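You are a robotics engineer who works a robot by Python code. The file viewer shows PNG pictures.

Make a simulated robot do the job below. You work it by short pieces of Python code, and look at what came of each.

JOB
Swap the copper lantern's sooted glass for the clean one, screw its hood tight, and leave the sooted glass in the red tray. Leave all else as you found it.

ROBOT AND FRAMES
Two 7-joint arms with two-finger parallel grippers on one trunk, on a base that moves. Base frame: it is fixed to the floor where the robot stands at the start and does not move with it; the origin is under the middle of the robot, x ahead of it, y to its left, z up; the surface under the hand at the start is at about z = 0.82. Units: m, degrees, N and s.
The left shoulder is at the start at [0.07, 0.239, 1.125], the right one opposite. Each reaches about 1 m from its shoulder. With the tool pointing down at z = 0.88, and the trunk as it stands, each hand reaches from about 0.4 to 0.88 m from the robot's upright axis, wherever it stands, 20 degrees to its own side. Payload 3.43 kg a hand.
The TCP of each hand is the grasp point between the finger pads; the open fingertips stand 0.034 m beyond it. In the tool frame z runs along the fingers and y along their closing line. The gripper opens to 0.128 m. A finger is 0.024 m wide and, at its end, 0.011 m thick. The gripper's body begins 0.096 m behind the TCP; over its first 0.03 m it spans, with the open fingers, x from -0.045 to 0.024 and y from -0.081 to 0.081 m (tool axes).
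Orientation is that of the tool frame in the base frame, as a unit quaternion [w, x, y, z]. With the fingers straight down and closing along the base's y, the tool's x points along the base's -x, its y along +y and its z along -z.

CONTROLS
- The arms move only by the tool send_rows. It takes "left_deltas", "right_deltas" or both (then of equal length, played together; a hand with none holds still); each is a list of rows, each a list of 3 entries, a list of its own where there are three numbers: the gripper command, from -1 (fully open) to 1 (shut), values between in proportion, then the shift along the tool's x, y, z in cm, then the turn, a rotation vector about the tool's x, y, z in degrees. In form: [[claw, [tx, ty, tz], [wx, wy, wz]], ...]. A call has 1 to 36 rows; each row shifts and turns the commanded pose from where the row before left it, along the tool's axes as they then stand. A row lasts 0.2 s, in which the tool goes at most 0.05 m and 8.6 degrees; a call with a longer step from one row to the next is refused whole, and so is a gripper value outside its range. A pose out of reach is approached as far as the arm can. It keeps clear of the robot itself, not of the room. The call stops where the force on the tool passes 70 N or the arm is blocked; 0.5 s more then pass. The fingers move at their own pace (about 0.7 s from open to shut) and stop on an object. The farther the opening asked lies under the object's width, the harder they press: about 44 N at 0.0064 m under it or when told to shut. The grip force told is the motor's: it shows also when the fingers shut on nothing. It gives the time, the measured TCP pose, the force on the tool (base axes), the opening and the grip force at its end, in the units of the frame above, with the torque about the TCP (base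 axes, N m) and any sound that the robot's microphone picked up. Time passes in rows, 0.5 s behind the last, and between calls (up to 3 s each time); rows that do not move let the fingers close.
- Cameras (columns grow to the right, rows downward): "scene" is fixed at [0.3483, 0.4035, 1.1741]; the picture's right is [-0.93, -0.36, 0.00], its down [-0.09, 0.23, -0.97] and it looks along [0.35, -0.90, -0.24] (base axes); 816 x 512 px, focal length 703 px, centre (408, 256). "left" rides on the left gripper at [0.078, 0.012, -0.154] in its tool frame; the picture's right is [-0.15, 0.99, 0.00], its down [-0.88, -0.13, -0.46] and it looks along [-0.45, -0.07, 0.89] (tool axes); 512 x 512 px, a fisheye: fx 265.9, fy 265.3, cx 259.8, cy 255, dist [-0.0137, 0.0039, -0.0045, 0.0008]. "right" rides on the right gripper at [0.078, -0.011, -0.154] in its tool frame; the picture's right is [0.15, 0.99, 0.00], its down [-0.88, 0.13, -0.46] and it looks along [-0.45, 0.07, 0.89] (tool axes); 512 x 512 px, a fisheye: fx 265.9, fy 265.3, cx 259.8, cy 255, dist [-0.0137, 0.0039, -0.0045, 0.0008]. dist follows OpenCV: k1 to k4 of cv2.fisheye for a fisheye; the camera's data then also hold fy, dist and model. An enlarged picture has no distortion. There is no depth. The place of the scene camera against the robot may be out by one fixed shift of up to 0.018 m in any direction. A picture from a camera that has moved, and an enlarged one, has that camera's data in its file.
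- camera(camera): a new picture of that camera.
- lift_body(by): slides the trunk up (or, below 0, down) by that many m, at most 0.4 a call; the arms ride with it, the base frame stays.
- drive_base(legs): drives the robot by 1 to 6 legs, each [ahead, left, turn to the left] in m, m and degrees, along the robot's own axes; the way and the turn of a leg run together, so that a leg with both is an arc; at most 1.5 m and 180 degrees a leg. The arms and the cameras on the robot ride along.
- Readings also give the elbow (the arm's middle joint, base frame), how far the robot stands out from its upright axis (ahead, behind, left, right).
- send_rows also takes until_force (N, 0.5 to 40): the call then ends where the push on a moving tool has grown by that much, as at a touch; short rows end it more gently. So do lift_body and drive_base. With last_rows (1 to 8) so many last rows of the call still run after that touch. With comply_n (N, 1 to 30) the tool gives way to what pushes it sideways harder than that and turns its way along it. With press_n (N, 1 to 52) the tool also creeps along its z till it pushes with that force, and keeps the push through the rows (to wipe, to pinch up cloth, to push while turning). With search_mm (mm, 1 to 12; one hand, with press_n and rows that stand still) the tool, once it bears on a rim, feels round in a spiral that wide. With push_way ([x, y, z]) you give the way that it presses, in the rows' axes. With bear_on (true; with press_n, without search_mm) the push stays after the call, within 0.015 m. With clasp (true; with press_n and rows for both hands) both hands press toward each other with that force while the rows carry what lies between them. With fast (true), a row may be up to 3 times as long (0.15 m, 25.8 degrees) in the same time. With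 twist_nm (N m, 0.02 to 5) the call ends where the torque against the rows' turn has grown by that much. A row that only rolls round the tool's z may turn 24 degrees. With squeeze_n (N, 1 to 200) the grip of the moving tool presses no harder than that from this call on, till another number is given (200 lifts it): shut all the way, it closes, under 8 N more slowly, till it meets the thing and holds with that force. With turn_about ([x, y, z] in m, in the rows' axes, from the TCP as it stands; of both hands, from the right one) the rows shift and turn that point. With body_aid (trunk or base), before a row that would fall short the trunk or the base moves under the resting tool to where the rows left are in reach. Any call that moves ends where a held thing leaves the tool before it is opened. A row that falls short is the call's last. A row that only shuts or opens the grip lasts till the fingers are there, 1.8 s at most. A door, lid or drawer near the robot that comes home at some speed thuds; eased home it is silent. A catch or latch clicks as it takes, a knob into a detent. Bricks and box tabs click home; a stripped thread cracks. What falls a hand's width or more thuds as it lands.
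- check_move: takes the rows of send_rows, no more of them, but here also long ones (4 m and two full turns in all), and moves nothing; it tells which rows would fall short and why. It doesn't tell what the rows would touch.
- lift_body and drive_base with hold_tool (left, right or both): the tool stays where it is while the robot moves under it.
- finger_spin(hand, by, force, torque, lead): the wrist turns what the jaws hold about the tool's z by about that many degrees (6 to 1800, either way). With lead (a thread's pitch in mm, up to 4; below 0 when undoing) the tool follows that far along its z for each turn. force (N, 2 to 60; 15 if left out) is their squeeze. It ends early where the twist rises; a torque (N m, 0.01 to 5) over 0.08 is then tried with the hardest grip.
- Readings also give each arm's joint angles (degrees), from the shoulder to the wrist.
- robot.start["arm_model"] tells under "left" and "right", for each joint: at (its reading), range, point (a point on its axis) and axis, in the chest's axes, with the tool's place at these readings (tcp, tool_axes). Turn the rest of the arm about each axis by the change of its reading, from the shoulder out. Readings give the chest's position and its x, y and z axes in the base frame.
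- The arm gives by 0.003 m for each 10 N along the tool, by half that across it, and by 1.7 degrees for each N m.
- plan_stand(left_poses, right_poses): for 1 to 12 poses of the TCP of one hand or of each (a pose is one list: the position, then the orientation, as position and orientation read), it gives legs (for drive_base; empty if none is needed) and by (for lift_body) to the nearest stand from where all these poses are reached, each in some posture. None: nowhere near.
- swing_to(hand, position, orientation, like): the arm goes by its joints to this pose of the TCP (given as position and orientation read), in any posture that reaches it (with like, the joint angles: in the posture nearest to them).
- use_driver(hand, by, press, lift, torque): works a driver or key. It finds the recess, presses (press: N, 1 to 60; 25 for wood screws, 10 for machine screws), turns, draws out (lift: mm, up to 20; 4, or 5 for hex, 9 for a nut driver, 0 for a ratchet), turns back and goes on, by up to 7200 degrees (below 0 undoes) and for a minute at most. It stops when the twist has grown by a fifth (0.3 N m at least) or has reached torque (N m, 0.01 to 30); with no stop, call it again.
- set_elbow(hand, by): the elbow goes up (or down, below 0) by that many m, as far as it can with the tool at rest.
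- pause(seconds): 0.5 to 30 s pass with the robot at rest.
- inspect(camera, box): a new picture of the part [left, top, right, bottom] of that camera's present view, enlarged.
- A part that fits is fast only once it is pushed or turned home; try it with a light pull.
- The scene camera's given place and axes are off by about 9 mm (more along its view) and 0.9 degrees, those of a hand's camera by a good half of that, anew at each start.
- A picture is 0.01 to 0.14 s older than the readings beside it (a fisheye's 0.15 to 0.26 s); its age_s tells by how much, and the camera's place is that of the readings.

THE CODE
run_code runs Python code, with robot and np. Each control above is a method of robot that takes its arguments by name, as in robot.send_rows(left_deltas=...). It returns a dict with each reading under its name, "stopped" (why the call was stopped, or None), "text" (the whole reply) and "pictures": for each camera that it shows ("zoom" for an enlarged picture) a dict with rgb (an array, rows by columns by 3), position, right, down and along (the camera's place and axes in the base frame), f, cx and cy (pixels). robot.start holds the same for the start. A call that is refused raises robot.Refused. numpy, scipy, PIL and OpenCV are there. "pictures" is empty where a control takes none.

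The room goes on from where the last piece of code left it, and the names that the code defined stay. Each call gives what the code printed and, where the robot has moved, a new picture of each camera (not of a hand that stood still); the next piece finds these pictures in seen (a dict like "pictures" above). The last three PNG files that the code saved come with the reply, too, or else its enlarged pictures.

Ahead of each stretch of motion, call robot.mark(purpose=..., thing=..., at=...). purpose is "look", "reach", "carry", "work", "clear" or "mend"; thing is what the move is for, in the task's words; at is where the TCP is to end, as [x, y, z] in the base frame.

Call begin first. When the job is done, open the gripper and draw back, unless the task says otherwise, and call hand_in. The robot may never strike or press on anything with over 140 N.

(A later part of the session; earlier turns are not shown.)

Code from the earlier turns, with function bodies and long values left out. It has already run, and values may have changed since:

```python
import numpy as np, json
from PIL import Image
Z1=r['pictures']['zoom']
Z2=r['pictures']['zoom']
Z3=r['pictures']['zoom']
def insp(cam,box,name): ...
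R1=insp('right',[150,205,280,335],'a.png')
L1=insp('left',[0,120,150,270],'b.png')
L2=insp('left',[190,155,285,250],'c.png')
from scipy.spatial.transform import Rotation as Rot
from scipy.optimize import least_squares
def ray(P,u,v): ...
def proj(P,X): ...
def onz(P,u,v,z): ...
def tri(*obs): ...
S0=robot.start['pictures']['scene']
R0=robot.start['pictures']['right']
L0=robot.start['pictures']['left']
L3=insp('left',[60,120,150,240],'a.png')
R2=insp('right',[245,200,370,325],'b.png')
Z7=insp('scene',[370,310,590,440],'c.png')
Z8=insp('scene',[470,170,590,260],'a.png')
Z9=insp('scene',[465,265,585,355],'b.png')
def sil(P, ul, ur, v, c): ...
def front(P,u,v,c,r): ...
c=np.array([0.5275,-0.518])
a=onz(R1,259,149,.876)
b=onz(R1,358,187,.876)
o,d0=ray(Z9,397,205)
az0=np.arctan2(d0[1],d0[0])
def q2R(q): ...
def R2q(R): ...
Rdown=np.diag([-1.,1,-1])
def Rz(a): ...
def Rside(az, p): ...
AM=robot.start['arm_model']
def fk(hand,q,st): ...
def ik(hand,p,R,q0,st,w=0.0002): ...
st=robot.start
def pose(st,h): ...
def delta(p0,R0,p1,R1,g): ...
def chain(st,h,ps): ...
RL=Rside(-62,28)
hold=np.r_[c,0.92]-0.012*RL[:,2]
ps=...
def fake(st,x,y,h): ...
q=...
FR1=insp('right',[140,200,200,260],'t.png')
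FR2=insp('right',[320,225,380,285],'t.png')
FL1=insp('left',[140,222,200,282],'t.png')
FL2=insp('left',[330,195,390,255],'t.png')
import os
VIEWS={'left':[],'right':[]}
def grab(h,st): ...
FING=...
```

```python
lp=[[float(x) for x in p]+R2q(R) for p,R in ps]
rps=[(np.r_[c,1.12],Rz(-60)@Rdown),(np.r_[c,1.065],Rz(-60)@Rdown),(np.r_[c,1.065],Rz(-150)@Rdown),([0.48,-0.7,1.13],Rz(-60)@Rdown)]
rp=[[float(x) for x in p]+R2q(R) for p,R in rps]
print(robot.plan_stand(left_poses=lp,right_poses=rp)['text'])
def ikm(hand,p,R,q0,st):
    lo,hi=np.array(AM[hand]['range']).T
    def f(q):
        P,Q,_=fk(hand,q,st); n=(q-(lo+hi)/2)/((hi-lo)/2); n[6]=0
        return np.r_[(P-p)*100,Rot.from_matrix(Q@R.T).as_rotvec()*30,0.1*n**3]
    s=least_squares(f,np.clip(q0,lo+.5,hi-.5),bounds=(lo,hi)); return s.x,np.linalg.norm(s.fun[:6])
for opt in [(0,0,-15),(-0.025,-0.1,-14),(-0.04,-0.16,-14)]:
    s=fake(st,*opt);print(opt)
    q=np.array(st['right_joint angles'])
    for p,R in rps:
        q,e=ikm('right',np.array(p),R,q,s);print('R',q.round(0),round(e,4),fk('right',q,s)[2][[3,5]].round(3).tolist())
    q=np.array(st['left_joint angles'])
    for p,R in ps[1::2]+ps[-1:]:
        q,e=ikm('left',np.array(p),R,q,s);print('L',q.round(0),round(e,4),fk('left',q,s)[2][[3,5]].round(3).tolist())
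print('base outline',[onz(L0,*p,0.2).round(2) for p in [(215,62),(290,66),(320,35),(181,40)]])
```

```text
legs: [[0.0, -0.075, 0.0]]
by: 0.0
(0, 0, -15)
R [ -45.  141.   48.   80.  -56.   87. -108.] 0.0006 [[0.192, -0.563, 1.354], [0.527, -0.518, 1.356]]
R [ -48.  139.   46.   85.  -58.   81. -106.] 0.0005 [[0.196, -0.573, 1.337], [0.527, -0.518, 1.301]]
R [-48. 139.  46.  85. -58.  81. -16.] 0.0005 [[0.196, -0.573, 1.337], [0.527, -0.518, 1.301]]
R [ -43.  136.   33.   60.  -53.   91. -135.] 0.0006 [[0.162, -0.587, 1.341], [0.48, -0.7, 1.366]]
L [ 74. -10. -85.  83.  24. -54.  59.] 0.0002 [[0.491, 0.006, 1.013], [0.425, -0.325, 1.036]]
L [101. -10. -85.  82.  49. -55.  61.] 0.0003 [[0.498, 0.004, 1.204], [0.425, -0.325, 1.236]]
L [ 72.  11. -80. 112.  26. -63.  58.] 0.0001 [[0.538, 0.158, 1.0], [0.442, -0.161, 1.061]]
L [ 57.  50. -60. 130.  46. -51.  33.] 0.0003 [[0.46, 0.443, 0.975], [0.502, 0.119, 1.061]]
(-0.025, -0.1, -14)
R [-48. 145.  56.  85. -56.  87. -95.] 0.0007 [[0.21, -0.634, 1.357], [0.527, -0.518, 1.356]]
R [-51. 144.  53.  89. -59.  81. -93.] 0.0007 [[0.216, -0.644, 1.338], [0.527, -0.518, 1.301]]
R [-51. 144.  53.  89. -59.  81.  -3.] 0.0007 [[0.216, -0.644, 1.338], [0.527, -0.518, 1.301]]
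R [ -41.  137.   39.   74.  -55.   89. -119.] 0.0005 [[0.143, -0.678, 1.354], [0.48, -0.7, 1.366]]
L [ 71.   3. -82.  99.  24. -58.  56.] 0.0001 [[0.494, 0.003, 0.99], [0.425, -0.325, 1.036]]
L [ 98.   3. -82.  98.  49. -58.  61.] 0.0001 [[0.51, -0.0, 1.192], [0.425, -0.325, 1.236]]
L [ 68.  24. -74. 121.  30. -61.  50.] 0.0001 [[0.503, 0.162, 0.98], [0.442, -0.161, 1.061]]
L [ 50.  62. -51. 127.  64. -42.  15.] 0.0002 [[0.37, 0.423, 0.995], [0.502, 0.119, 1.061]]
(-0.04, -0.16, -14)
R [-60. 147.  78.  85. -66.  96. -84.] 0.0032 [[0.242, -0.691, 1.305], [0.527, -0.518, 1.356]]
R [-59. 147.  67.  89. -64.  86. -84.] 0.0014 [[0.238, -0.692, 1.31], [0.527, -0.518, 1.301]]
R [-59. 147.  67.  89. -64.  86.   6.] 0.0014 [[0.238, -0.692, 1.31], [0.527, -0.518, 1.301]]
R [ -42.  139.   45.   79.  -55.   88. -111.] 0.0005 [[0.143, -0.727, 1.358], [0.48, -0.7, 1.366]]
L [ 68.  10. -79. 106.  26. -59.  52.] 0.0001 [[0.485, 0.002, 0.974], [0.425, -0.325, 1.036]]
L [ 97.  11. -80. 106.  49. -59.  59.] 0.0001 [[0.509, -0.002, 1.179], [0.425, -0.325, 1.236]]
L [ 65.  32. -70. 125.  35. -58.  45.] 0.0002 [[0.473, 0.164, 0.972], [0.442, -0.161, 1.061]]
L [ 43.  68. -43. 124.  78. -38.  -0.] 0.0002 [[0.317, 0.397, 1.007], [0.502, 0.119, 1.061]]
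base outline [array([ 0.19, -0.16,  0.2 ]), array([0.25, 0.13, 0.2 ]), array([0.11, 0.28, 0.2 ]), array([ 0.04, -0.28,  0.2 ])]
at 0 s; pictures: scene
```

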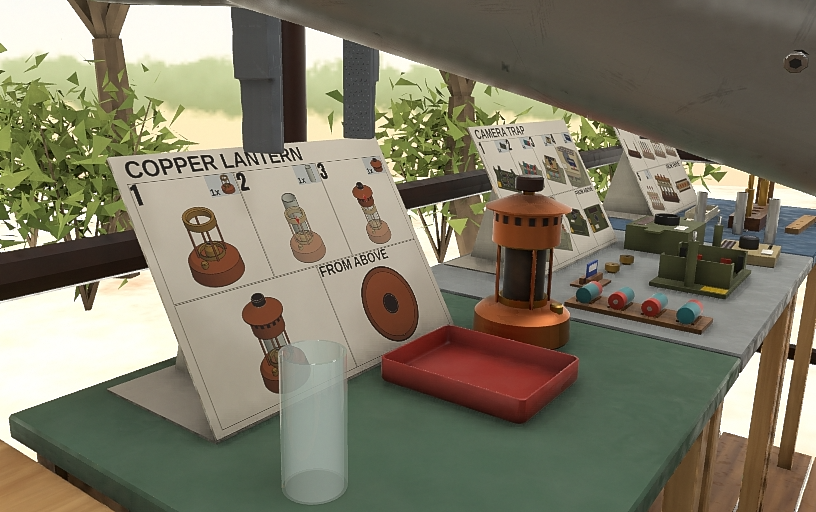

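```python
for opt in [(0,-0.12,0),(-0.005,-0.08,-8)]:
    s=fake(st,*opt);print(opt)
    q=np.array(st['right_joint angles'])
    for p,R in rps:
        q,e=ikm('right',np.array(p),R,q,s);print('R',q.round(0),round(e,4),fk('right',q,s)[2][[3,5]].round(3).tolist())
    q=np.array(st['left_joint angles'])
    for p,R in ps[1::2]+ps[-1:]:
        q,e=ikm('left',np.array(p),R,q,s);print('L',q.round(0),round(e,4),fk('left',q,s)[2][[3,5]].round(3).tolist())
def claw(w): return float(np.clip(1-2*w/0.128,-1,1))
def curve(pts,rad):
    pts=[np.array(p,float) for p in pts];out=[pts[0]]
    for i in range(1,len(pts)-1):
        a,b,c_=pts[i-1:i+2];la=np.linalg.norm(a-b);lc=np.linalg.norm(c_-b)
        r=rad if np.isscalar(rad) else rad[i-1]
        A=b+(a-b)/la*min(r,la*(1 if i==1 else .5));Cc=b+(c_-b)/lc*min(r,lc*(1 if i==len(pts)-2 else .5))
        out+=[(1-t)**2*A+2*t*(1-t)*b+t*t*Cc for t in np.linspace(0,1,15)]
    out.append(pts[-1]);return np.array(out)
def path(p0,R0_,pts,R1_=None,g=-1,step=0.03,dstep=7.5,rad=0.04,n=None,rwin=(0,1),ease=True):
    R1_=R0_ if R1_ is None else R1_
    Cv=curve([p0]+list(pts),rad);s=np.r_[0,np.cumsum(np.linalg.norm(np.diff(Cv,axis=0),axis=1))];Ln=s[-1]
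    rv=Rot.from_matrix(R0_.T@R1_).as_rotvec();ang=np.degrees(np.linalg.norm(rv))
    if n is None: n=int(np.ceil(max(Ln/step,ang/dstep/(rwin[1]-rwin[0]),1)+(1 if ease else 0)))
    w=np.ones(n)
    if ease and n>2: w[0]=w[-1]=.5
    T=np.cumsum(w)/w.sum();rows=[];poses=[];p,R=np.array(p0),R0_
    for t in T:
        p1=np.array([np.interp(t*Ln,s,Cv[:,k]) for k in range(3)])
        Ra=R0_@Rot.from_rotvec(rv*np.clip((t-rwin[0])/(rwin[1]-rwin[0]),0,1)).as_matrix()
        rows.append(delta(p,R,p1,Ra,g(t) if callable(g) else g));poses.append((p1,Ra));p,R=p1,Ra
    return rows,poses
def show(r,hs=('left','right')):
    print('stopped:',r['stopped'],'t',r['time_s'])
    for h in hs:
        if h+'_position' in r: print(h,{k:r.get(h+'_'+k) for k in('position','orientation','wrist_force','ft_torque','width','grip_force','joint angles','elbow')})
    for k in r:
        if not k.startswith(('left_','right_')) and k not in('text','pictures','stopped','time_s','stands out','chest axes','trunk travel left (down, up)'): print(k,r[k])
```

```text
(0, -0.12, 0)
R [-28. 130.  37. 102. -56.  85. -87.] 0.0003 [[0.229, -0.677, 1.369], [0.527, -0.518, 1.356]]
R [-31. 128.  35. 107. -60.  79. -85.] 0.0002 [[0.238, -0.686, 1.35], [0.527, -0.518, 1.301]]
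R [-31. 128.  35. 107. -60.  79.   5.] 0.0002 [[0.238, -0.686, 1.35], [0.527, -0.518, 1.301]]
R [  -9.  124.    9.   92.  -56.   88. -113.] 0.0002 [[0.142, -0.712, 1.362], [0.48, -0.7, 1.366]]
L [ 72. -10. -86.  94.  27. -53.  53.] 0.0002 [[0.467, 0.009, 0.998], [0.425, -0.325, 1.036]]
L [103. -10. -85.  93.  52. -50.  61.] 0.0002 [[0.476, 0.009, 1.219], [0.425, -0.325, 1.236]]
L [ 70.  11. -79. 116.  33. -57.  47.] 0.0001 [[0.475, 0.168, 0.987], [0.442, -0.161, 1.061]]
L [ 57.  46. -58. 122.  68. -46.   7.] 0.0001 [[0.349, 0.405, 0.967], [0.502, 0.119, 1.061]]
(-0.005, -0.08, -8)
R [-38. 136.  45.  93. -56.  85. -95.] 0.0004 [[0.211, -0.636, 1.365], [0.527, -0.518, 1.356]]
R [-41. 135.  43.  97. -59.  79. -93.] 0.0004 [[0.218, -0.645, 1.348], [0.527, -0.518, 1.301]]
R [-41. 135.  43.  97. -59.  79.  -3.] 0.0004 [[0.218, -0.645, 1.348], [0.527, -0.518, 1.301]]
R [ -28.  129.   25.   80.  -55.   88. -120.] 0.0003 [[0.143, -0.671, 1.358], [0.48, -0.7, 1.366]]
L [ 73.  -7. -85.  93.  25. -55.  56.] 0.0002 [[0.485, 0.006, 1.001], [0.425, -0.325, 1.036]]
L [101.  -7. -85.  92.  50. -54.  62.] 0.0002 [[0.495, 0.005, 1.209], [0.425, -0.325, 1.236]]
L [ 70.  14. -79. 116.  30. -60.  52.] 0.0001 [[0.505, 0.163, 0.988], [0.442, -0.161, 1.061]]
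L [ 55.  51. -57. 127.  60. -46.  18.] 0.0002 [[0.388, 0.425, 0.975], [0.502, 0.119, 1.061]]
at 0 s; pictures: none, as the robot has not moved
```

```python
robot.mark(purpose='reach',thing='copper lantern',at=[0.578,-0.163,1.154])
st=robot.drive_base(legs=[[-0.01,-0.125,0]]);show(st)
grab('left',st);grab('right',st)
```

```text
stopped: None t 2.0
left {'position': [0.5781, -0.1624, 1.1531], 'orientation': [0.0, 0.0, 1.0, 0.001], 'wrist_force': [-1.0, 0.3, 0.5], 'ft_torque': [-0.02, 0.03, 0.0], 'width': 0.1281, 'grip_force': 0.1, 'joint angles': [104.3, 5.6, -68.2, 77.3, 99.8, -115.3, 76.7], 'elbow': [0.4718, 0.1228, 1.2414]}
right {'position': [0.3688, -0.5935, 1.1428], 'orientation': [-0.002, 0.0, 1.0, 0.0], 'wrist_force': [0.5, -0.2, 0.1], 'ft_torque': [-0.02, -0.02, 0.01], 'width': 0.1282, 'grip_force': 0.0, 'joint angles': [6.7, 116.2, 16.1, 117.8, -56.1, 96.4, -148.0], 'elbow': [0.0685, -0.7451, 1.3276]}
robot x, y, heading [-0.0113, -0.126, -0.2]
chest position [-0.0064, -0.1271, 1.1255]
at 2 s; pictures: scene, right, left, 045_zoom.png, 046_zoom.png, 047_zoom.png
```

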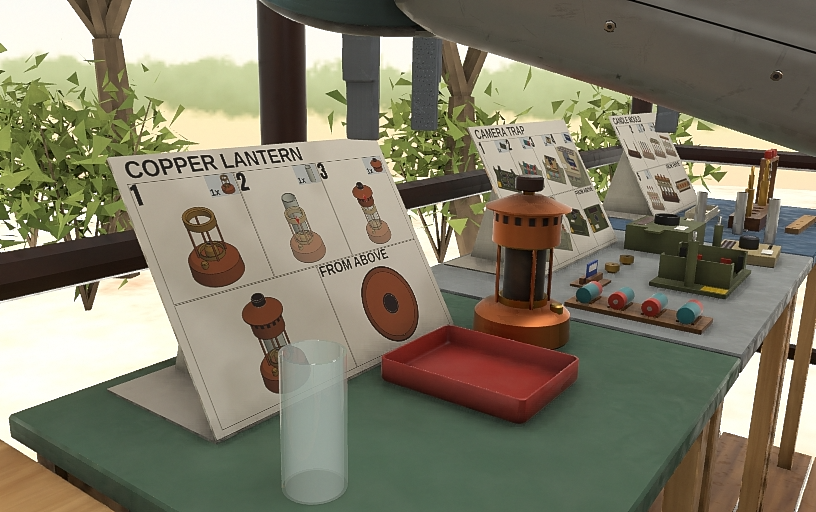

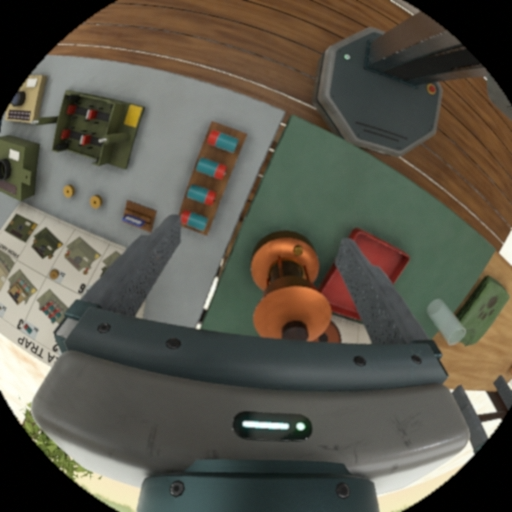

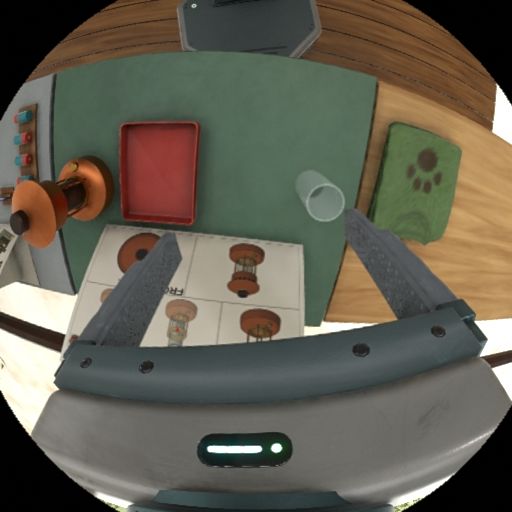

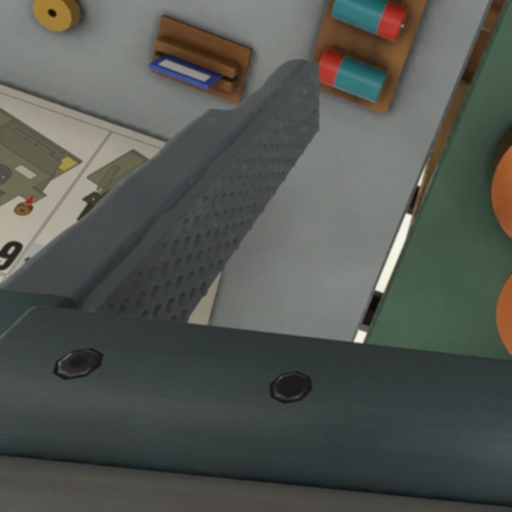

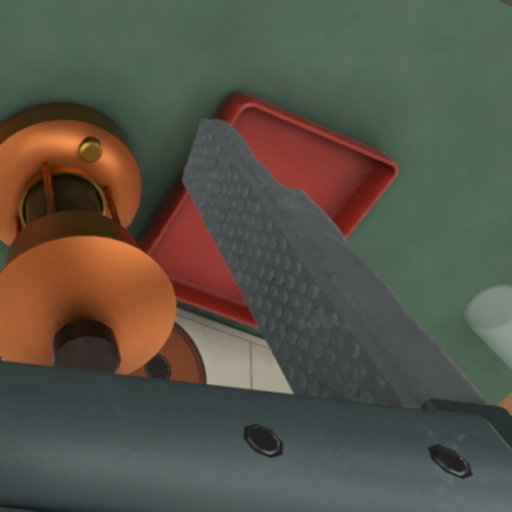

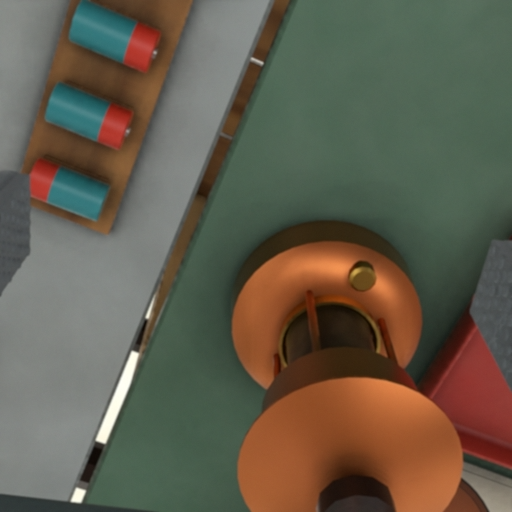

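```python
R3=insp('right',[235,225,345,335],'a.png')
L4=insp('left',[5,140,120,255],'b.png')
L5=insp('left',[285,160,355,230],'c.png')
ST1=st
c=np.array([0.528,-0.519])
RL=Rside(-62,25)
hold=np.r_[c,0.921]-0.012*RL[:,2]
pl,Rl=pose(st,'left');pr,Rr=pose(st,'right')
RR=Rz(-110)@Rdown
n=16
lrows,lposes=path(pl,Rl,[hold-0.19*RL[:,2]+[0.01,0,0.02],hold-0.11*RL[:,2]],RL,g=claw(0.11),n=n,rad=0.07,rwin=(0,0.85))
rrows,rposes=path(pr,Rr,[np.r_[c,1.135]+[-0.02,-0.01,0],np.r_[c,1.112]],RR,g=claw(0.066),n=n,rad=0.03)
print(np.abs([np.linalg.norm(r[2]) for r in lrows]).max(),np.abs([np.linalg.norm(r[2]) for r in rrows]).max(),lposes[-1][0])
print(robot.check_move(left_deltas=lrows,right_deltas=rrows)['text'])
```

```text
4.36 times; it has an f, cx and cy of its own (512, 512, 3)
1.79 times; it has an f, cx and cy of its own (512, 512, 3)
6.44 times; it has an f, cx and cy of its own (512, 512, 3)
6.859020453623502 7.33334403167913 [ 0.4761 -0.4214  0.9726]
every row is in reach
at 2 s; pictures: scene, a.png, b.png, c.png
```

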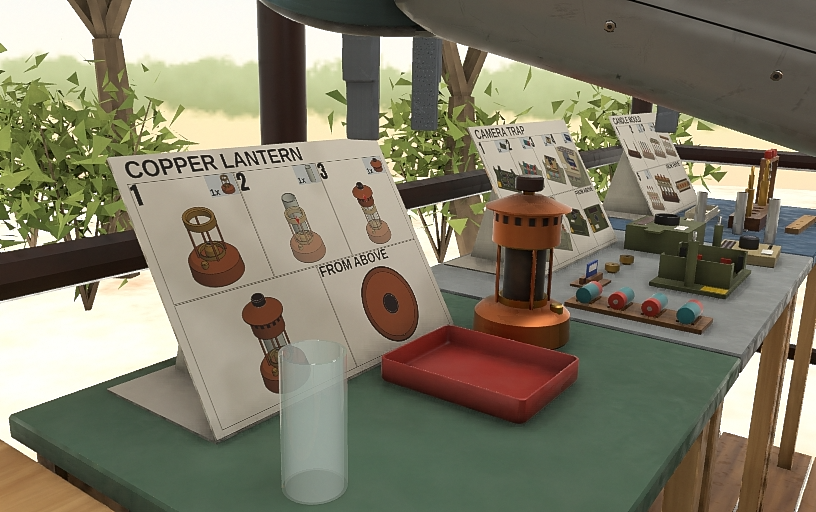

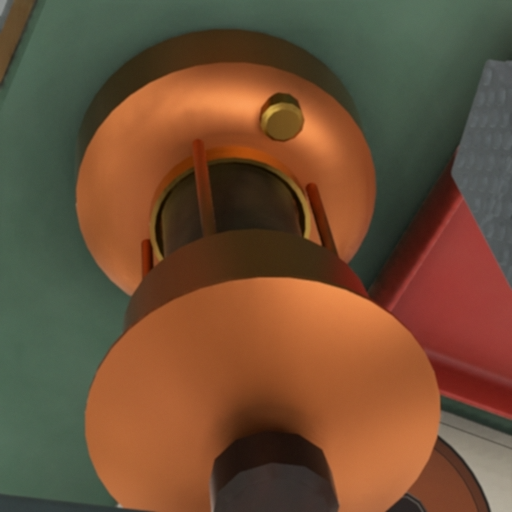

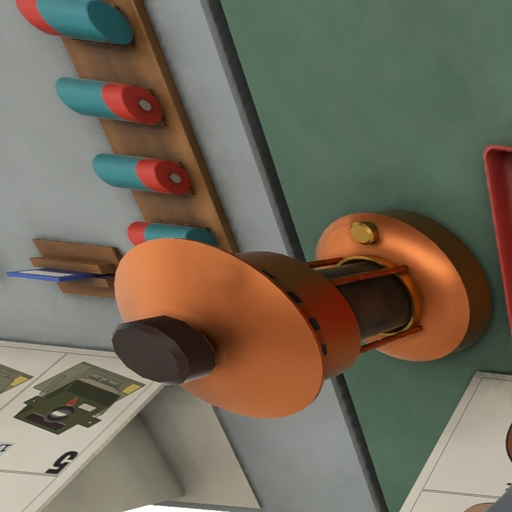

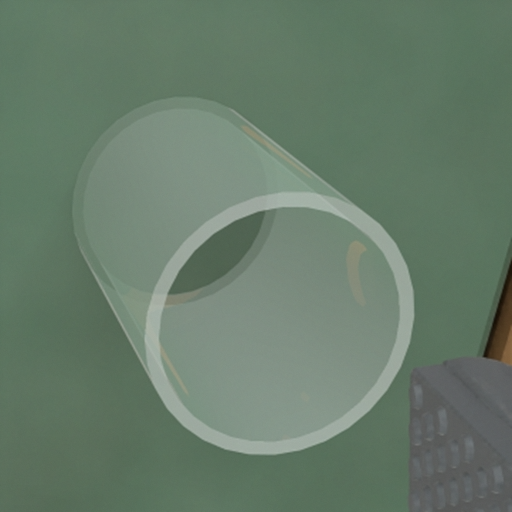

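```python
lrows,lposes=path(pl,Rl,[hold-0.16*RL[:,2]+[0.025,0.01,0.015],hold-0.11*RL[:,2]],RL,g=claw(0.11),n=n,rad=0.07,rwin=(0,0.85))
robot.mark(purpose='reach',thing='copper lantern and its hood',at=[0.528,-0.519,1.112])
st=robot.send_rows(left_deltas=lrows,right_deltas=rrows);show(st)
ST2=st
R4=insp('right',[170,170,350,350],'a.png')
L6=insp('left',[160,130,370,340],'b.png')
Z10=insp('scene',[400,90,660,370],'c.png')
```

```text
stopped: None t 6.5
left {'position': [0.4752, -0.4213, 0.9747], 'orientation': [0.461, 0.435, 0.723, -0.277], 'wrist_force': [0.1, 0.0, -0.3], 'ft_torque': [0.01, 0.04, 0.01], 'width': 0.1097, 'grip_force': 0.0, 'joint angles': [78.8, 0.9, -88.0, 116.2, 24.4, -60.0, 65.5], 'elbow': [0.4808, 0.0871, 1.0457]}
right {'position': [0.5267, -0.5193, 1.1135], 'orientation': [0.001, 0.819, 0.574, -0.001], 'wrist_force': [0.4, -0.2, -0.3], 'ft_torque': [0.03, 0.0, 0.03], 'width': 0.0662, 'grip_force': 0.0, 'joint angles': [-24.5, 135.4, 27.8, 102.1, -51.1, 78.2, -41.2], 'elbow': [0.216, -0.6562, 1.4022]}
left joints allow a turn about the tool's z of [160.0, -120.0]
right joints allow a turn about the tool's z of [220.0, -140.0]
robot x, y, heading [-0.0113, -0.126, -0.2]
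chest position [-0.0066, -0.1282, 1.1239]
2.60 times; it has an f, cx and cy of its own (512, 512, 3)
2.11 times; it has an f, cx and cy of its own (512, 512, 3)
1.83 times; it has an f, cx and cy of its own (512, 816, 3)
at 7 s; pictures: scene, right, left, a.png, b.png, c.png
```

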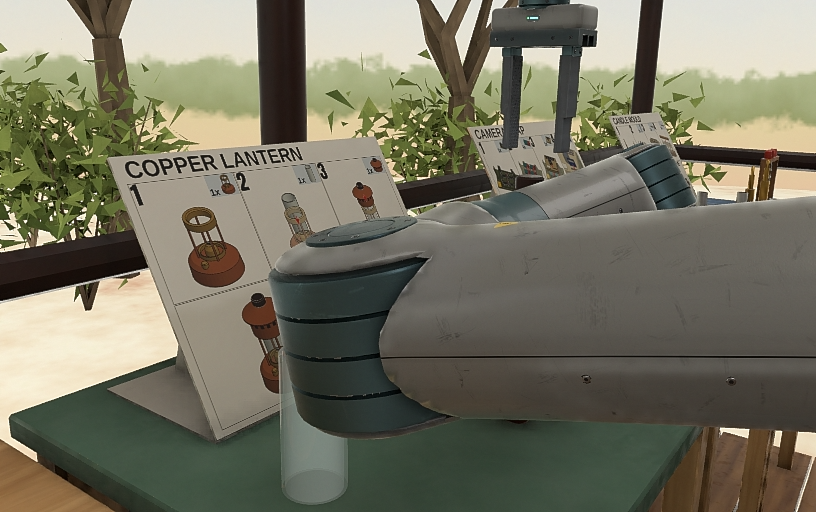

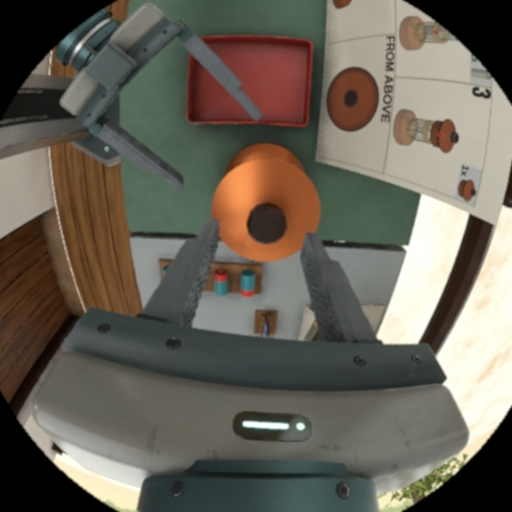

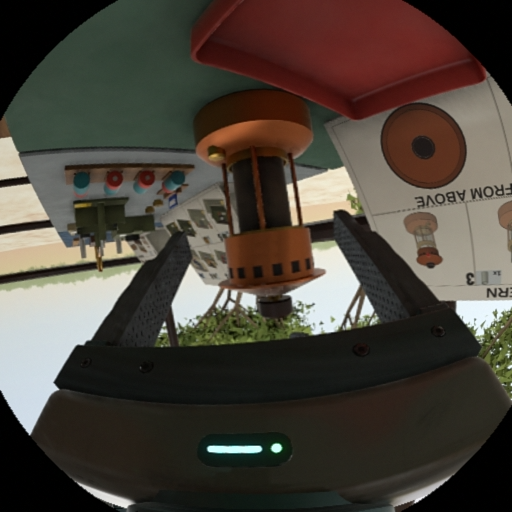

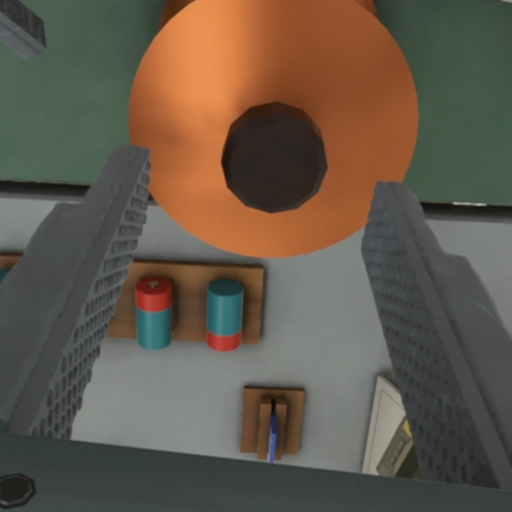

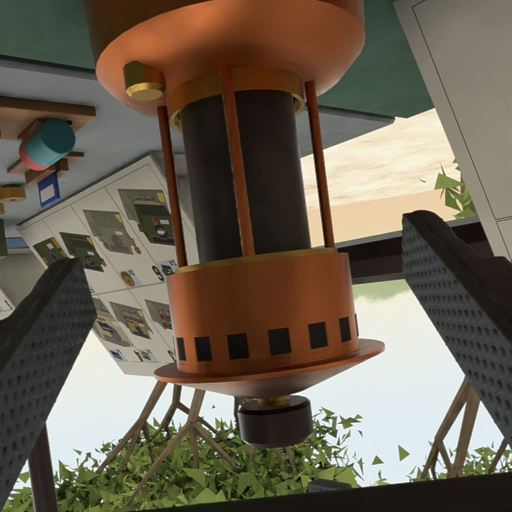

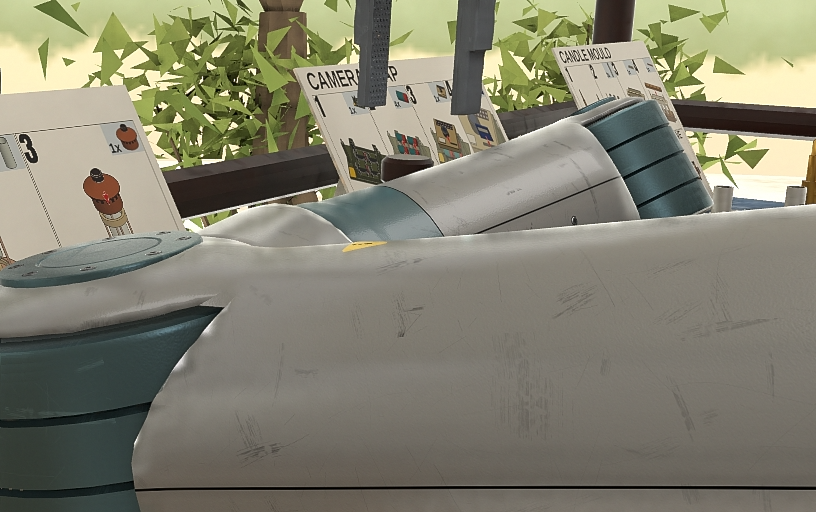

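```python
R5=insp('right',[200,140,335,275],'t.png')
R6=insp('right',[290,25,410,170],'t.png')
R7=insp('right',[170,20,330,200],'t.png')
R8=insp('right',[195,215,325,345],'t.png')
def tile(zs,name,nc=2):
    ims=[z['rgb'] if isinstance(z,dict) else z for z in zs]
    Image.fromarray(np.vstack([np.hstack(ims[i:i+nc]) for i in range(0,len(ims),nc)])).save(name)
L7=insp('left',[190,80,320,200],'t.png')
L8=insp('left',[215,210,335,330],'t.png')
L9=insp('left',[340,95,450,185],'t.png')
L10=insp('left',[165,30,255,120],'t.png')
os.remove('t.png')
tile([R5,R6,R7,R8],'a.png');tile([L7,L8,L9,L10],'b.png')
Z11=insp('scene',[480,110,590,195],'c.png')
```

```text
3.45 times; it has an f, cx and cy of its own (512, 512, 3)
1.70 times; it has an f, cx and cy of its own (512, 512, 3)
1.71 times; it has an f, cx and cy of its own (512, 512, 3)
3.70 times; it has an f, cx and cy of its own (512, 512, 3)
3.24 times; it has an f, cx and cy of its own (512, 512, 3)
4.05 times; it has an f, cx and cy of its own (512, 512, 3)
2.59 times; it has an f, cx and cy of its own (512, 512, 3)
2.84 times; it has an f, cx and cy of its own (512, 512, 3)
6.02 times; it has an f, cx and cy of its own (512, 816, 3)
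at 7 s; pictures: a.png, b.png, c.png
```

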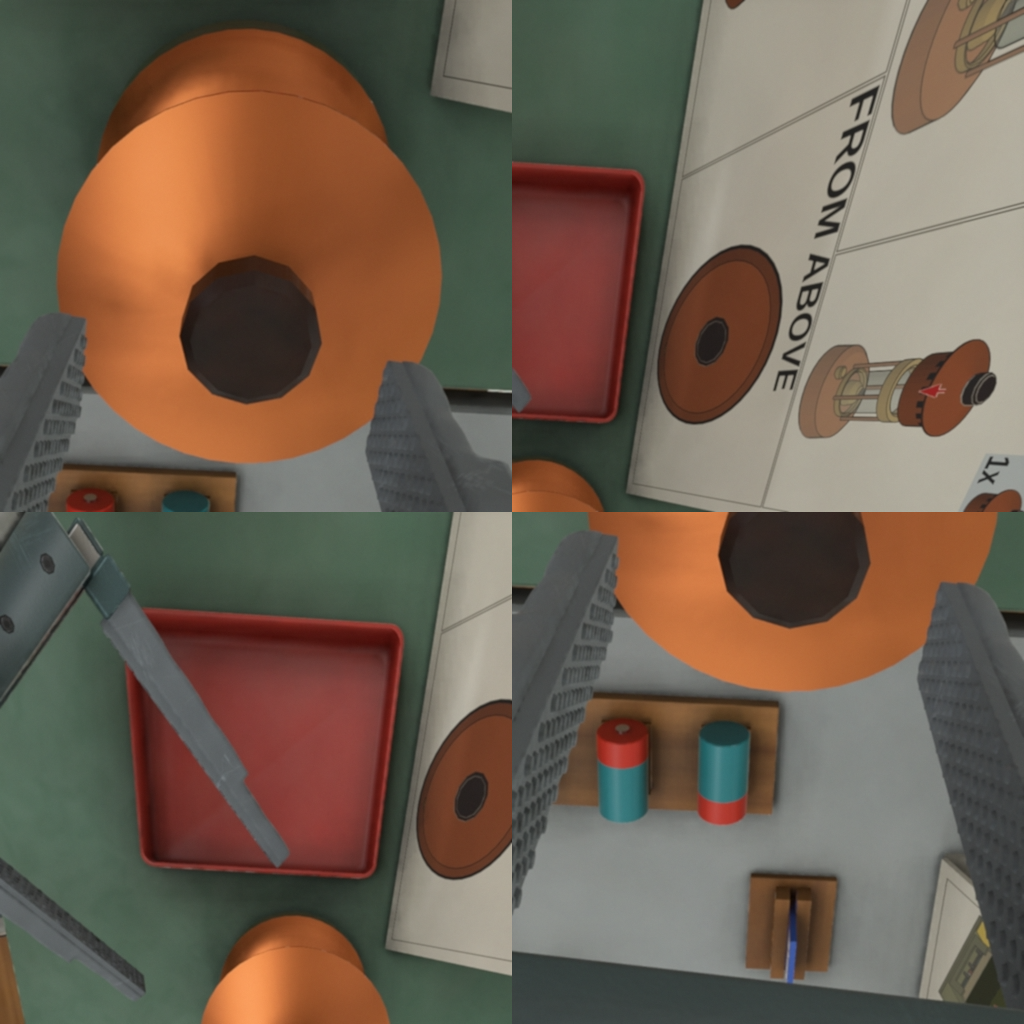

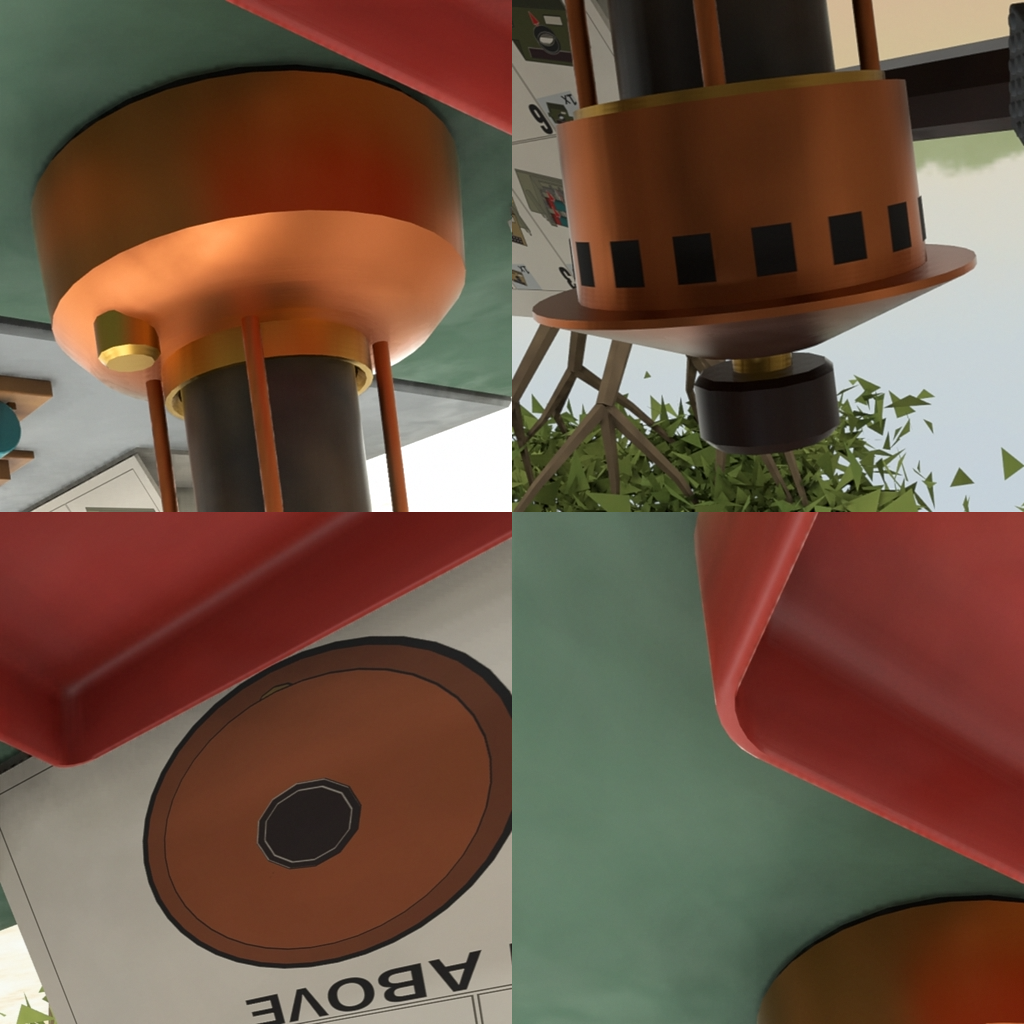

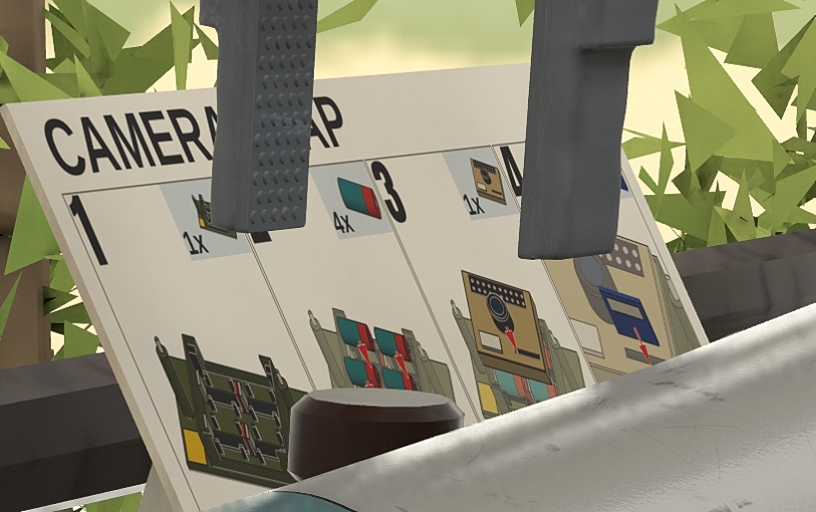

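```python
ST0=robot.start
def tag(zs,cam,s):
    for z in zs: z['cam']=cam; z['st']=s
tag([S0,Z1,Z2,Z3,Z7,Z8,Z9,Z11],'scene',ST0)
tag([R0,R1,R2,FR1,FR2],'right',ST0);tag([L0,L1,L2,L3,FL1,FL2],'left',ST0)
tag([R3],'right',ST1);tag([L4,L5],'left',ST1)
tag([R4,R5,R6,R7,R8],'right',ST2);tag([L6,L7,L8,L9,L10],'left',ST2)
PT={'fill':[(Z9,588,223),(R1,325,128),(R3,283,121),(L1,215,399),(L4,361,234),(L7,130,363)],
'card':[(Z2,591,286),(R1,469,474),(L1,322,494),(R6,200,341),(L9,309,312)],
'cc':[(R5,432,95),(L3,149,467),(L4,478,371)],
'A':[(Z7,772,190),(L3,112,114),(R2,202,74),(R7,146,348),(L10,221,226)],
'D':[(Z7,293,71),(L3,203,455),(R2,53,375),(R7,373,363),(L9,62,255)],
'C':[(Z7,44,187),(L3,440,476),(R2,283,453),(R7,402,120)],
'B':[(Z7,568,349),(L3,402,150),(R2,460,183)]}
SIG={'A':.002,'B':.003,'C':.002,'D':.002,'cc':.001}
KT=[(Z8,407,35),(R1,222,434),(R5,250,336),(L1,82,457),(L4,145,351)]
CIRC={'brim':[(R5,[(58,277),(442,275),(250,91),(250,463)]),(R1,[(91,355),(392,370),(240,241)]),(R3,[(86,415),(441,410),(262,278)]),(L8,[(20,314),(464,258)]),(L4,[(115,280),(323,370),(168,238),(270,417)]),(Z8,[(153,203),(648,224),(450,252)])],
'base':[(R1,[(169,180),(422,200),(296,78)]),(R3,[(77,200),(376,190),(228,63)]),(L7,[(52,320),(466,270),(310,210),(150,240)]),(Z9,[(120,250),(665,285),(440,351)])],
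'gtop':[(L2,[(158,290),(362,298),(258,195),(262,393)]),(L5,[(145,340),(414,305),(297,192),(263,455)]),(Z3,[(310,90),(494,82),(410,53),(400,120)])],
'gbot':[(L2,[(287,115),(365,195),(290,273)]),(L5,[(73,208),(185,96),(165,307)]),(Z3,[(319,448),(495,438),(402,492)])]}
FO=[]
for h in FING:
    for (P,u,v),(sx,sy) in zip(FING[h],[(1,-1),(-1,-1),(1,1),(-1,1)]): FO.append((P,u,v,h,ST0,sx,sy,.0004))
FO+=[(Z11,250,232,'right',ST2,1,1,.0007),(Z11,304,227,'right',ST2,-1,1,.0007),(Z11,519,257,'right',ST2,1,-1,.0007),
(R5,86,318,'right',ST2,1,-1,.0005),(R5,384,363,'right',ST2,1,1,.0005),(R5,367,447,'right',ST2,-1,1,.0005),
(L6,82,258,'left',ST2,1,-1,.0007),(L6,97,311,'left',ST2,-1,-1,.0007),(L6,403,214,'left',ST2,1,1,.0007),(L6,403,271,'left',ST2,-1,1,.0007),
(R7,279,355,'left',ST2,-1,1,.002)]
def corr(P,e):
    M=np.stack([P['right'],P['down'],P['along']],1);M2=M@Rot.from_rotvec(e[3:]).as_matrix()
    Q=dict(P);Q['position']=P['position']+M@e[:3];Q['right'],Q['down'],Q['along']=M2.T;return Q
def rres(P,u,v,X):
    o,d=ray(P,u,v);w=X-o;return w-d*(w@d)
TH=np.linspace(0,2*np.pi,1440,endpoint=False)
def circ(cx,cy,z,r,th=TH): return np.stack([cx+r*np.cos(th),cy+r*np.sin(th),np.full_like(th,z)],1)
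def cres(P,pts,cx,cy,z,r):
    U=proj(P,circ(cx,cy,z,r));D=(np.array([cx,cy,z])-P['position'])@P['along'];out=[]
    for p in pts:
        i=np.argmin(((U-p)**2).sum(1));t=U[(i+1)%len(U)]-U[i-1];t/=np.linalg.norm(t);w=p-U[i]
        out.append((t[0]*w[1]-t[1]*w[0])*D/P['f'])
    return np.array(out)
names=list(PT)
x0=np.r_[np.zeros(18),[.528,-.519,1.048,1.008,.0565,.862,.064],[.611,-.074,.955,.832,.028],[0,0,0],np.concatenate([tri(*PT[k])[0] for k in names])]
def unpackE(x): return {'scene':x[0:6],'left':x[6:12],'right':x[12:18]}
def F(x,verbose=False):
    E=unpackE(x);cc=lambda P:corr(P,E[P['cam']]);out=[]
    lx,ly,zk,zb,rb,zs,rs=x[18:25];gx,gy,zt,z0,rg=x[25:30];ex,ey,ez=x[30:33]
    def add(nm,r,s):
        out.append(np.atleast_1d(r)/s)
        if verbose: print(nm,(np.atleast_1d(r)*1000).round(1))
    for i,k in enumerate(names):
        for P,u,v in PT[k]: add(k+P['cam'],rres(cc(P),u,v,x[33+3*i:36+3*i]),SIG.get(k,.0008))
    for P,u,v in KT: add('kt'+P['cam'],rres(cc(P),u,v,np.array([lx,ly,zk])),.0008)
    for k,par in (('brim',(lx,ly,zb,rb)),('base',(lx,ly,zs,rs)),('gtop',(gx,gy,zt,rg)),('gbot',(gx,gy,z0,rg))):
        for P,pts in CIRC[k]: add(k+P['cam'],cres(cc(P),np.array(pts,float),*par),.0008)
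    for P,u,v,h,s,sx,sy,sg in FO:
        p,R=pose(s,h);X=p+R@np.array([sx*(.012+ex),sy*(s[h+'_width']/2+ey),.034+ez]);add('f'+h+P['cam'],rres(cc(P),u,v,X),sg)
    out+= [x[0:3]/.008,x[3:6]/.012,x[6:9]/.004,x[9:12]/.007,x[12:15]/.004,x[15:18]/.007,x[30:33]/.001]
    return np.concatenate(out)
sol=least_squares(F,x0,x_scale=0.001,diff_step=None,loss='soft_l1');x=sol.x;F(x,True)
E=unpackE(x);print(E);print('lantern',x[18:25],'glass',x[25:30],'finger',x[30:33]);print({k:x[33+3*i:36+3*i] for i,k in enumerate(names)})
print(np.sqrt(np.diag(np.linalg.inv(sol.jac.T@sol.jac)))[18:30])
```

```text
fillscene [-0.2  0.1 -0.3]
fillright [ 0.6 -0.   0.3]
fillright [0.2 0.2 0.1]
fillleft [ 0.4 -0.1  0.1]
fillleft [-0.6 -0.1  0.1]
fillleft [-0.4  0.  -0.4]
cardscene [ 0.  -0.   0.1]
cardright [-0.3  0.  -0.3]
cardleft [ 0.3  0.8 -0.6]
cardright [-0.  -0.3 -0. ]
cardleft [ 0.1 -0.3  0.8]
ccright [-0.   0.3 -0. ]
ccleft [ 0.2  0.7 -0.6]
ccleft [-0.3 -1.2  0.8]
Ascene [-0.4  0.1 -0.3]
Aleft [ 0.8 -0.9  0.6]
Aright [1.7 0.2 0.6]
Aright [-0.2  0.2  0.1]
Aleft [-2.2  0.4 -1. ]
Dscene [1.1 0.2 0.4]
Dleft [-1.3  0.3 -0.5]
Dright [-0.7 -2.5 -0.7]
Dright [-0.6  0.1 -0.1]
Dleft [1.7 1.2 1.1]
Cscene [-0.4  0.4 -1.3]
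Cleft [-0.1 -1.   0.6]
Cright [ 0.6 -0.2  0.4]
Cright [-0.1  0.8  0.2]
Bscene [-0.3  0.8 -1.8]
Bleft [-0.2 -2.   1. ]
Bright [0.6 1.1 0.8]
ktscene [-0.3  0.1 -1.3]
ktright [1.9 0.6 1.6]
ktright [ 0.7 -0.7  0.2]
ktleft [ 1.3 -0.2  0.4]
ktleft [ 1.   0.5 -0.6]
brimright [ 0.5 -0.2 -0.6  1. ]
brimright [ 0.1 -0.7  0.2]
brimright [-0.3  0.1 -1.3]
brimleft [-0.3 -0.8]
brimleft [ 0.1  1.1 -1.2  0.5]
brimscene [ 0.1  0.1 -0.2]
baseright [-0.   0.1  0.3]
baseright [-0.2 -0.1 -1.3]
baseleft [-0.2  0.5  0.1 -0.1]
basescene [0.3 0.1 0.1]
gtopleft [-0.  -0.1 -0.2 -0. ]
gtopleft [-0.3  0.1 -0.2  0. ]
gtopscene [-0.   0.2 -0.4 -0.2]
gbotleft [ 0.1 -0.7 -0. ]
gbotleft [-0.1  0.5  0.3]
gbotscene [ 0.5  0.1 -0. ]
frightright [ 0.3 -0.1  0.1]
frightright [-0.3 -0.4 -0. ]
frightright [ 0.3 -0.   0.1]
frightright [ 0.1 -0.1 -0. ]
fleftleft [-0.2  0.4 -0.2]
fleftleft [-0.4  0.3 -0.3]
fleftleft [-0.1  0.4  0.1]
fleftleft [-0.5  0.4 -0.1]
frightscene [0.5 0.1 0.1]
frightscene [-0.2 -0.1  0.5]
frightscene [0.2 0.  0. ]
frightright [ 0.5  0.2 -0.2]
frightright [ 0.8  0.8 -0.3]
frightright [-0.6 -0.2  0.1]
fleftleft [-0.9 -0.2  0.8]
fleftleft [-0.5 -0.1  2.7]
fleftleft [-0.7 -0.7  1. ]
fleftleft [-0.7 -0.6  3. ]
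fleftright [ 0.1 -1.  -0. ]
{'scene': array([ 0.0012,  0.0051,  0.0001, -0.0044,  0.0031, -0.0176]), 'left': array([-0.    ,  0.0006,  0.0057,  0.0017, -0.0011, -0.0056]), 'right': array([-0.0002, -0.0035, -0.0062,  0.0029, -0.0068, -0.0046])}
lantern [ 0.5318 -0.5231  1.0426  1.0034  0.0578  0.8563  0.0657] glass [ 0.614  -0.0757  0.9472  0.8227  0.0282] finger [-0.0005  0.0006  0.0003]
{'fill': array([ 0.4826, -0.5104,  0.8756]), 'card': array([ 0.6818, -0.4075,  0.8812]), 'cc': array([ 0.6229, -0.5048,  0.825 ]), 'A': array([ 0.4357, -0.3954,  0.8505]), 'D': array([ 0.6131, -0.4426,  0.8496]), 'C': array([ 0.6487, -0.3024,  0.8501]), 'B': array([ 0.4713, -0.2558,  0.8487])}
[0.0003 0.0005 0.001  0.0007 0.0003 0.0006 0.0003 0.0009 0.0006 0.0017
 0.0019 0.0002]
at 7 s; pictures: none, as the robot has not moved
```

```python
def cc(P,cam=None): return corr(P,E[cam or P['cam']])
c=x[18:20].copy();G=x[25:27].copy()
TRAY={k:x[33+3*i:36+3*i].copy() for i,k in enumerate(names) if k in 'ABCD'}
for nm,obs in [('p117',[(R1,358,187),(R3,311,187),(L7,252,321),(Z9,443,253),(L4,405,269)]),('p207',[(R1,259,149),(R3,198,144),(L7,153,382),(Z9,543,202)]),('p27',[(L7,380,344),(Z9,245,211),(L4,418,327)])]:
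    X,e=tri(*[(cc(P),u,v) for P,u,v in obs]);d=X[:2]-c;print(nm,X,e,np.linalg.norm(d),np.degrees(np.arctan2(d[1],d[0])))
P=cc(L8)
print('ring bottom',front(P,220,82,c,.04),'hood bottom',front(P,220,93,c,.045),'knob bottom',front(P,252,379,c,.016),'knob top',front(P,258,453,c,.017),'cone top',front(P,250,358,c,.008))
P=cc(Z8)
print('ring bottom',front(P,387,455,c,.04),'hood bottom',front(P,387,449,c,.045),'knob bottom',front(P,405,124,c,.016),'cone top',front(P,403,145,c,.008),front(P,407,35,c,0))
print('seat top',front(cc(Z9),395,208,c,.033),front(cc(Z9),395,251,c,.033))
vs=np.array([onz(cc(R5),u,v,1.041) for u,v in [(180,333),(188,367),(212,393),(246,404),(281,396),(309,373),(321,339)]])[:,:2]
A=np.c_[2*vs,np.ones(len(vs))];k=np.linalg.lstsq(A,(vs**2).sum(1),rcond=None)[0];print('knob centre',k[:2],np.sqrt(k[2]+k[0]**2+k[1]**2))
d=vs-k[:2];print(np.degrees(np.arctan2(d[:,1],d[:,0]))%30)
```

```text
p117 [ 0.5138 -0.4913  0.8703] [0.0001, 0.0005, 0.0004, 0.0008, 0.0009] 0.03649065735154558 119.5971534987052
p207 [ 0.4998 -0.542   0.87  ] [0.0005, 0.0007, 0.0001, 0.0011] 0.03716029457557317 -149.4269472737709
p27 [ 0.5644 -0.5055  0.8696] [0.0007, 0.0003, 0.0009] 0.03701420198710297 28.264603490724397
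ring bottom [ 0.5156 -0.4865  0.9523] hood bottom [ 0.5131 -0.4821  0.9551] knob bottom [ 0.5249 -0.5086  1.0248] knob top [ 0.5237 -0.5081  1.0432] cone top [ 0.5286 -0.5157  1.0211]
ring bottom [ 0.523  -0.484   0.9526] hood bottom [ 0.5221 -0.4791  0.9552] knob bottom [ 0.5282 -0.5075  1.0255] cone top [ 0.5299 -0.5153  1.0193] [ 0.5321 -0.523   1.0439]
seat top [ 0.5249 -0.4908  0.8797] [ 0.5243 -0.4909  0.8691]
knob centre [ 0.5309 -0.5239] 0.018803291428884213
[12.9942 13.8408 15.0135 15.5236 16.0579 17.488  19.0908]
at 7 s; pictures: none, as the robot has not moved
```

```python
c=np.array([0.5315,-0.5233])
RL=Rside(-60.5,25);RR=Rz(-119.5)@Rdown
hold=np.r_[c,0.917]-0.012*RL[:,2];knob=np.r_[c,1.0565]
pl,Rl=pose(st,'left');pr,Rr=pose(st,'right')
lrows,_=path(pl,Rl,[hold-0.07*RL[:,2],hold],RL,g=claw(0.1),n=8)
rrows,_=path(pr,Rr,[knob+[0,0,0.03],knob],RR,g=claw(0.052),n=8,rwin=(0,.6),rad=0.015)
robot.mark(purpose='reach',thing='copper lantern and its hood',at=knob.tolist())
st=robot.send_rows(left_deltas=lrows,right_deltas=rrows);show(st);print(hold,knob)
```

```text
stopped: None t 8.7
left {'position': [0.5255, -0.515, 0.9233], 'orientation': [0.463, 0.424, 0.73, -0.271], 'wrist_force': [-0.2, 0.1, 0.0], 'ft_torque': [0.02, 0.01, -0.02], 'width': 0.0999, 'grip_force': 0.1, 'joint angles': [74.9, -9.8, -90.7, 93.6, 21.6, -49.8, 62.6], 'elbow': [0.4626, 0.0093, 1.0173]}
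right {'position': [0.5318, -0.5227, 1.0556], 'orientation': [-0.001, 0.863, 0.506, 0.001], 'wrist_force': [-0.1, -0.1, 0.3], 'ft_torque': [-0.03, 0.02, -0.03], 'width': 0.0522, 'grip_force': 0.1, 'joint angles': [-27.7, 135.1, 24.0, 105.6, -53.8, 70.3, -31.0], 'elbow': [0.2324, -0.6586, 1.3903]}
left joints allow a turn about the tool's z of [120.0, -90.0]
right joints allow a turn about the tool's z of [210.0, -150.0]
robot x, y, heading [-0.0113, -0.126, -0.2]
chest position [-0.0057, -0.129, 1.1241]
[ 0.5261 -0.5138  0.9221] [ 0.5315 -0.5233  1.0565]
at 9 s; pictures: scene, right, left
```

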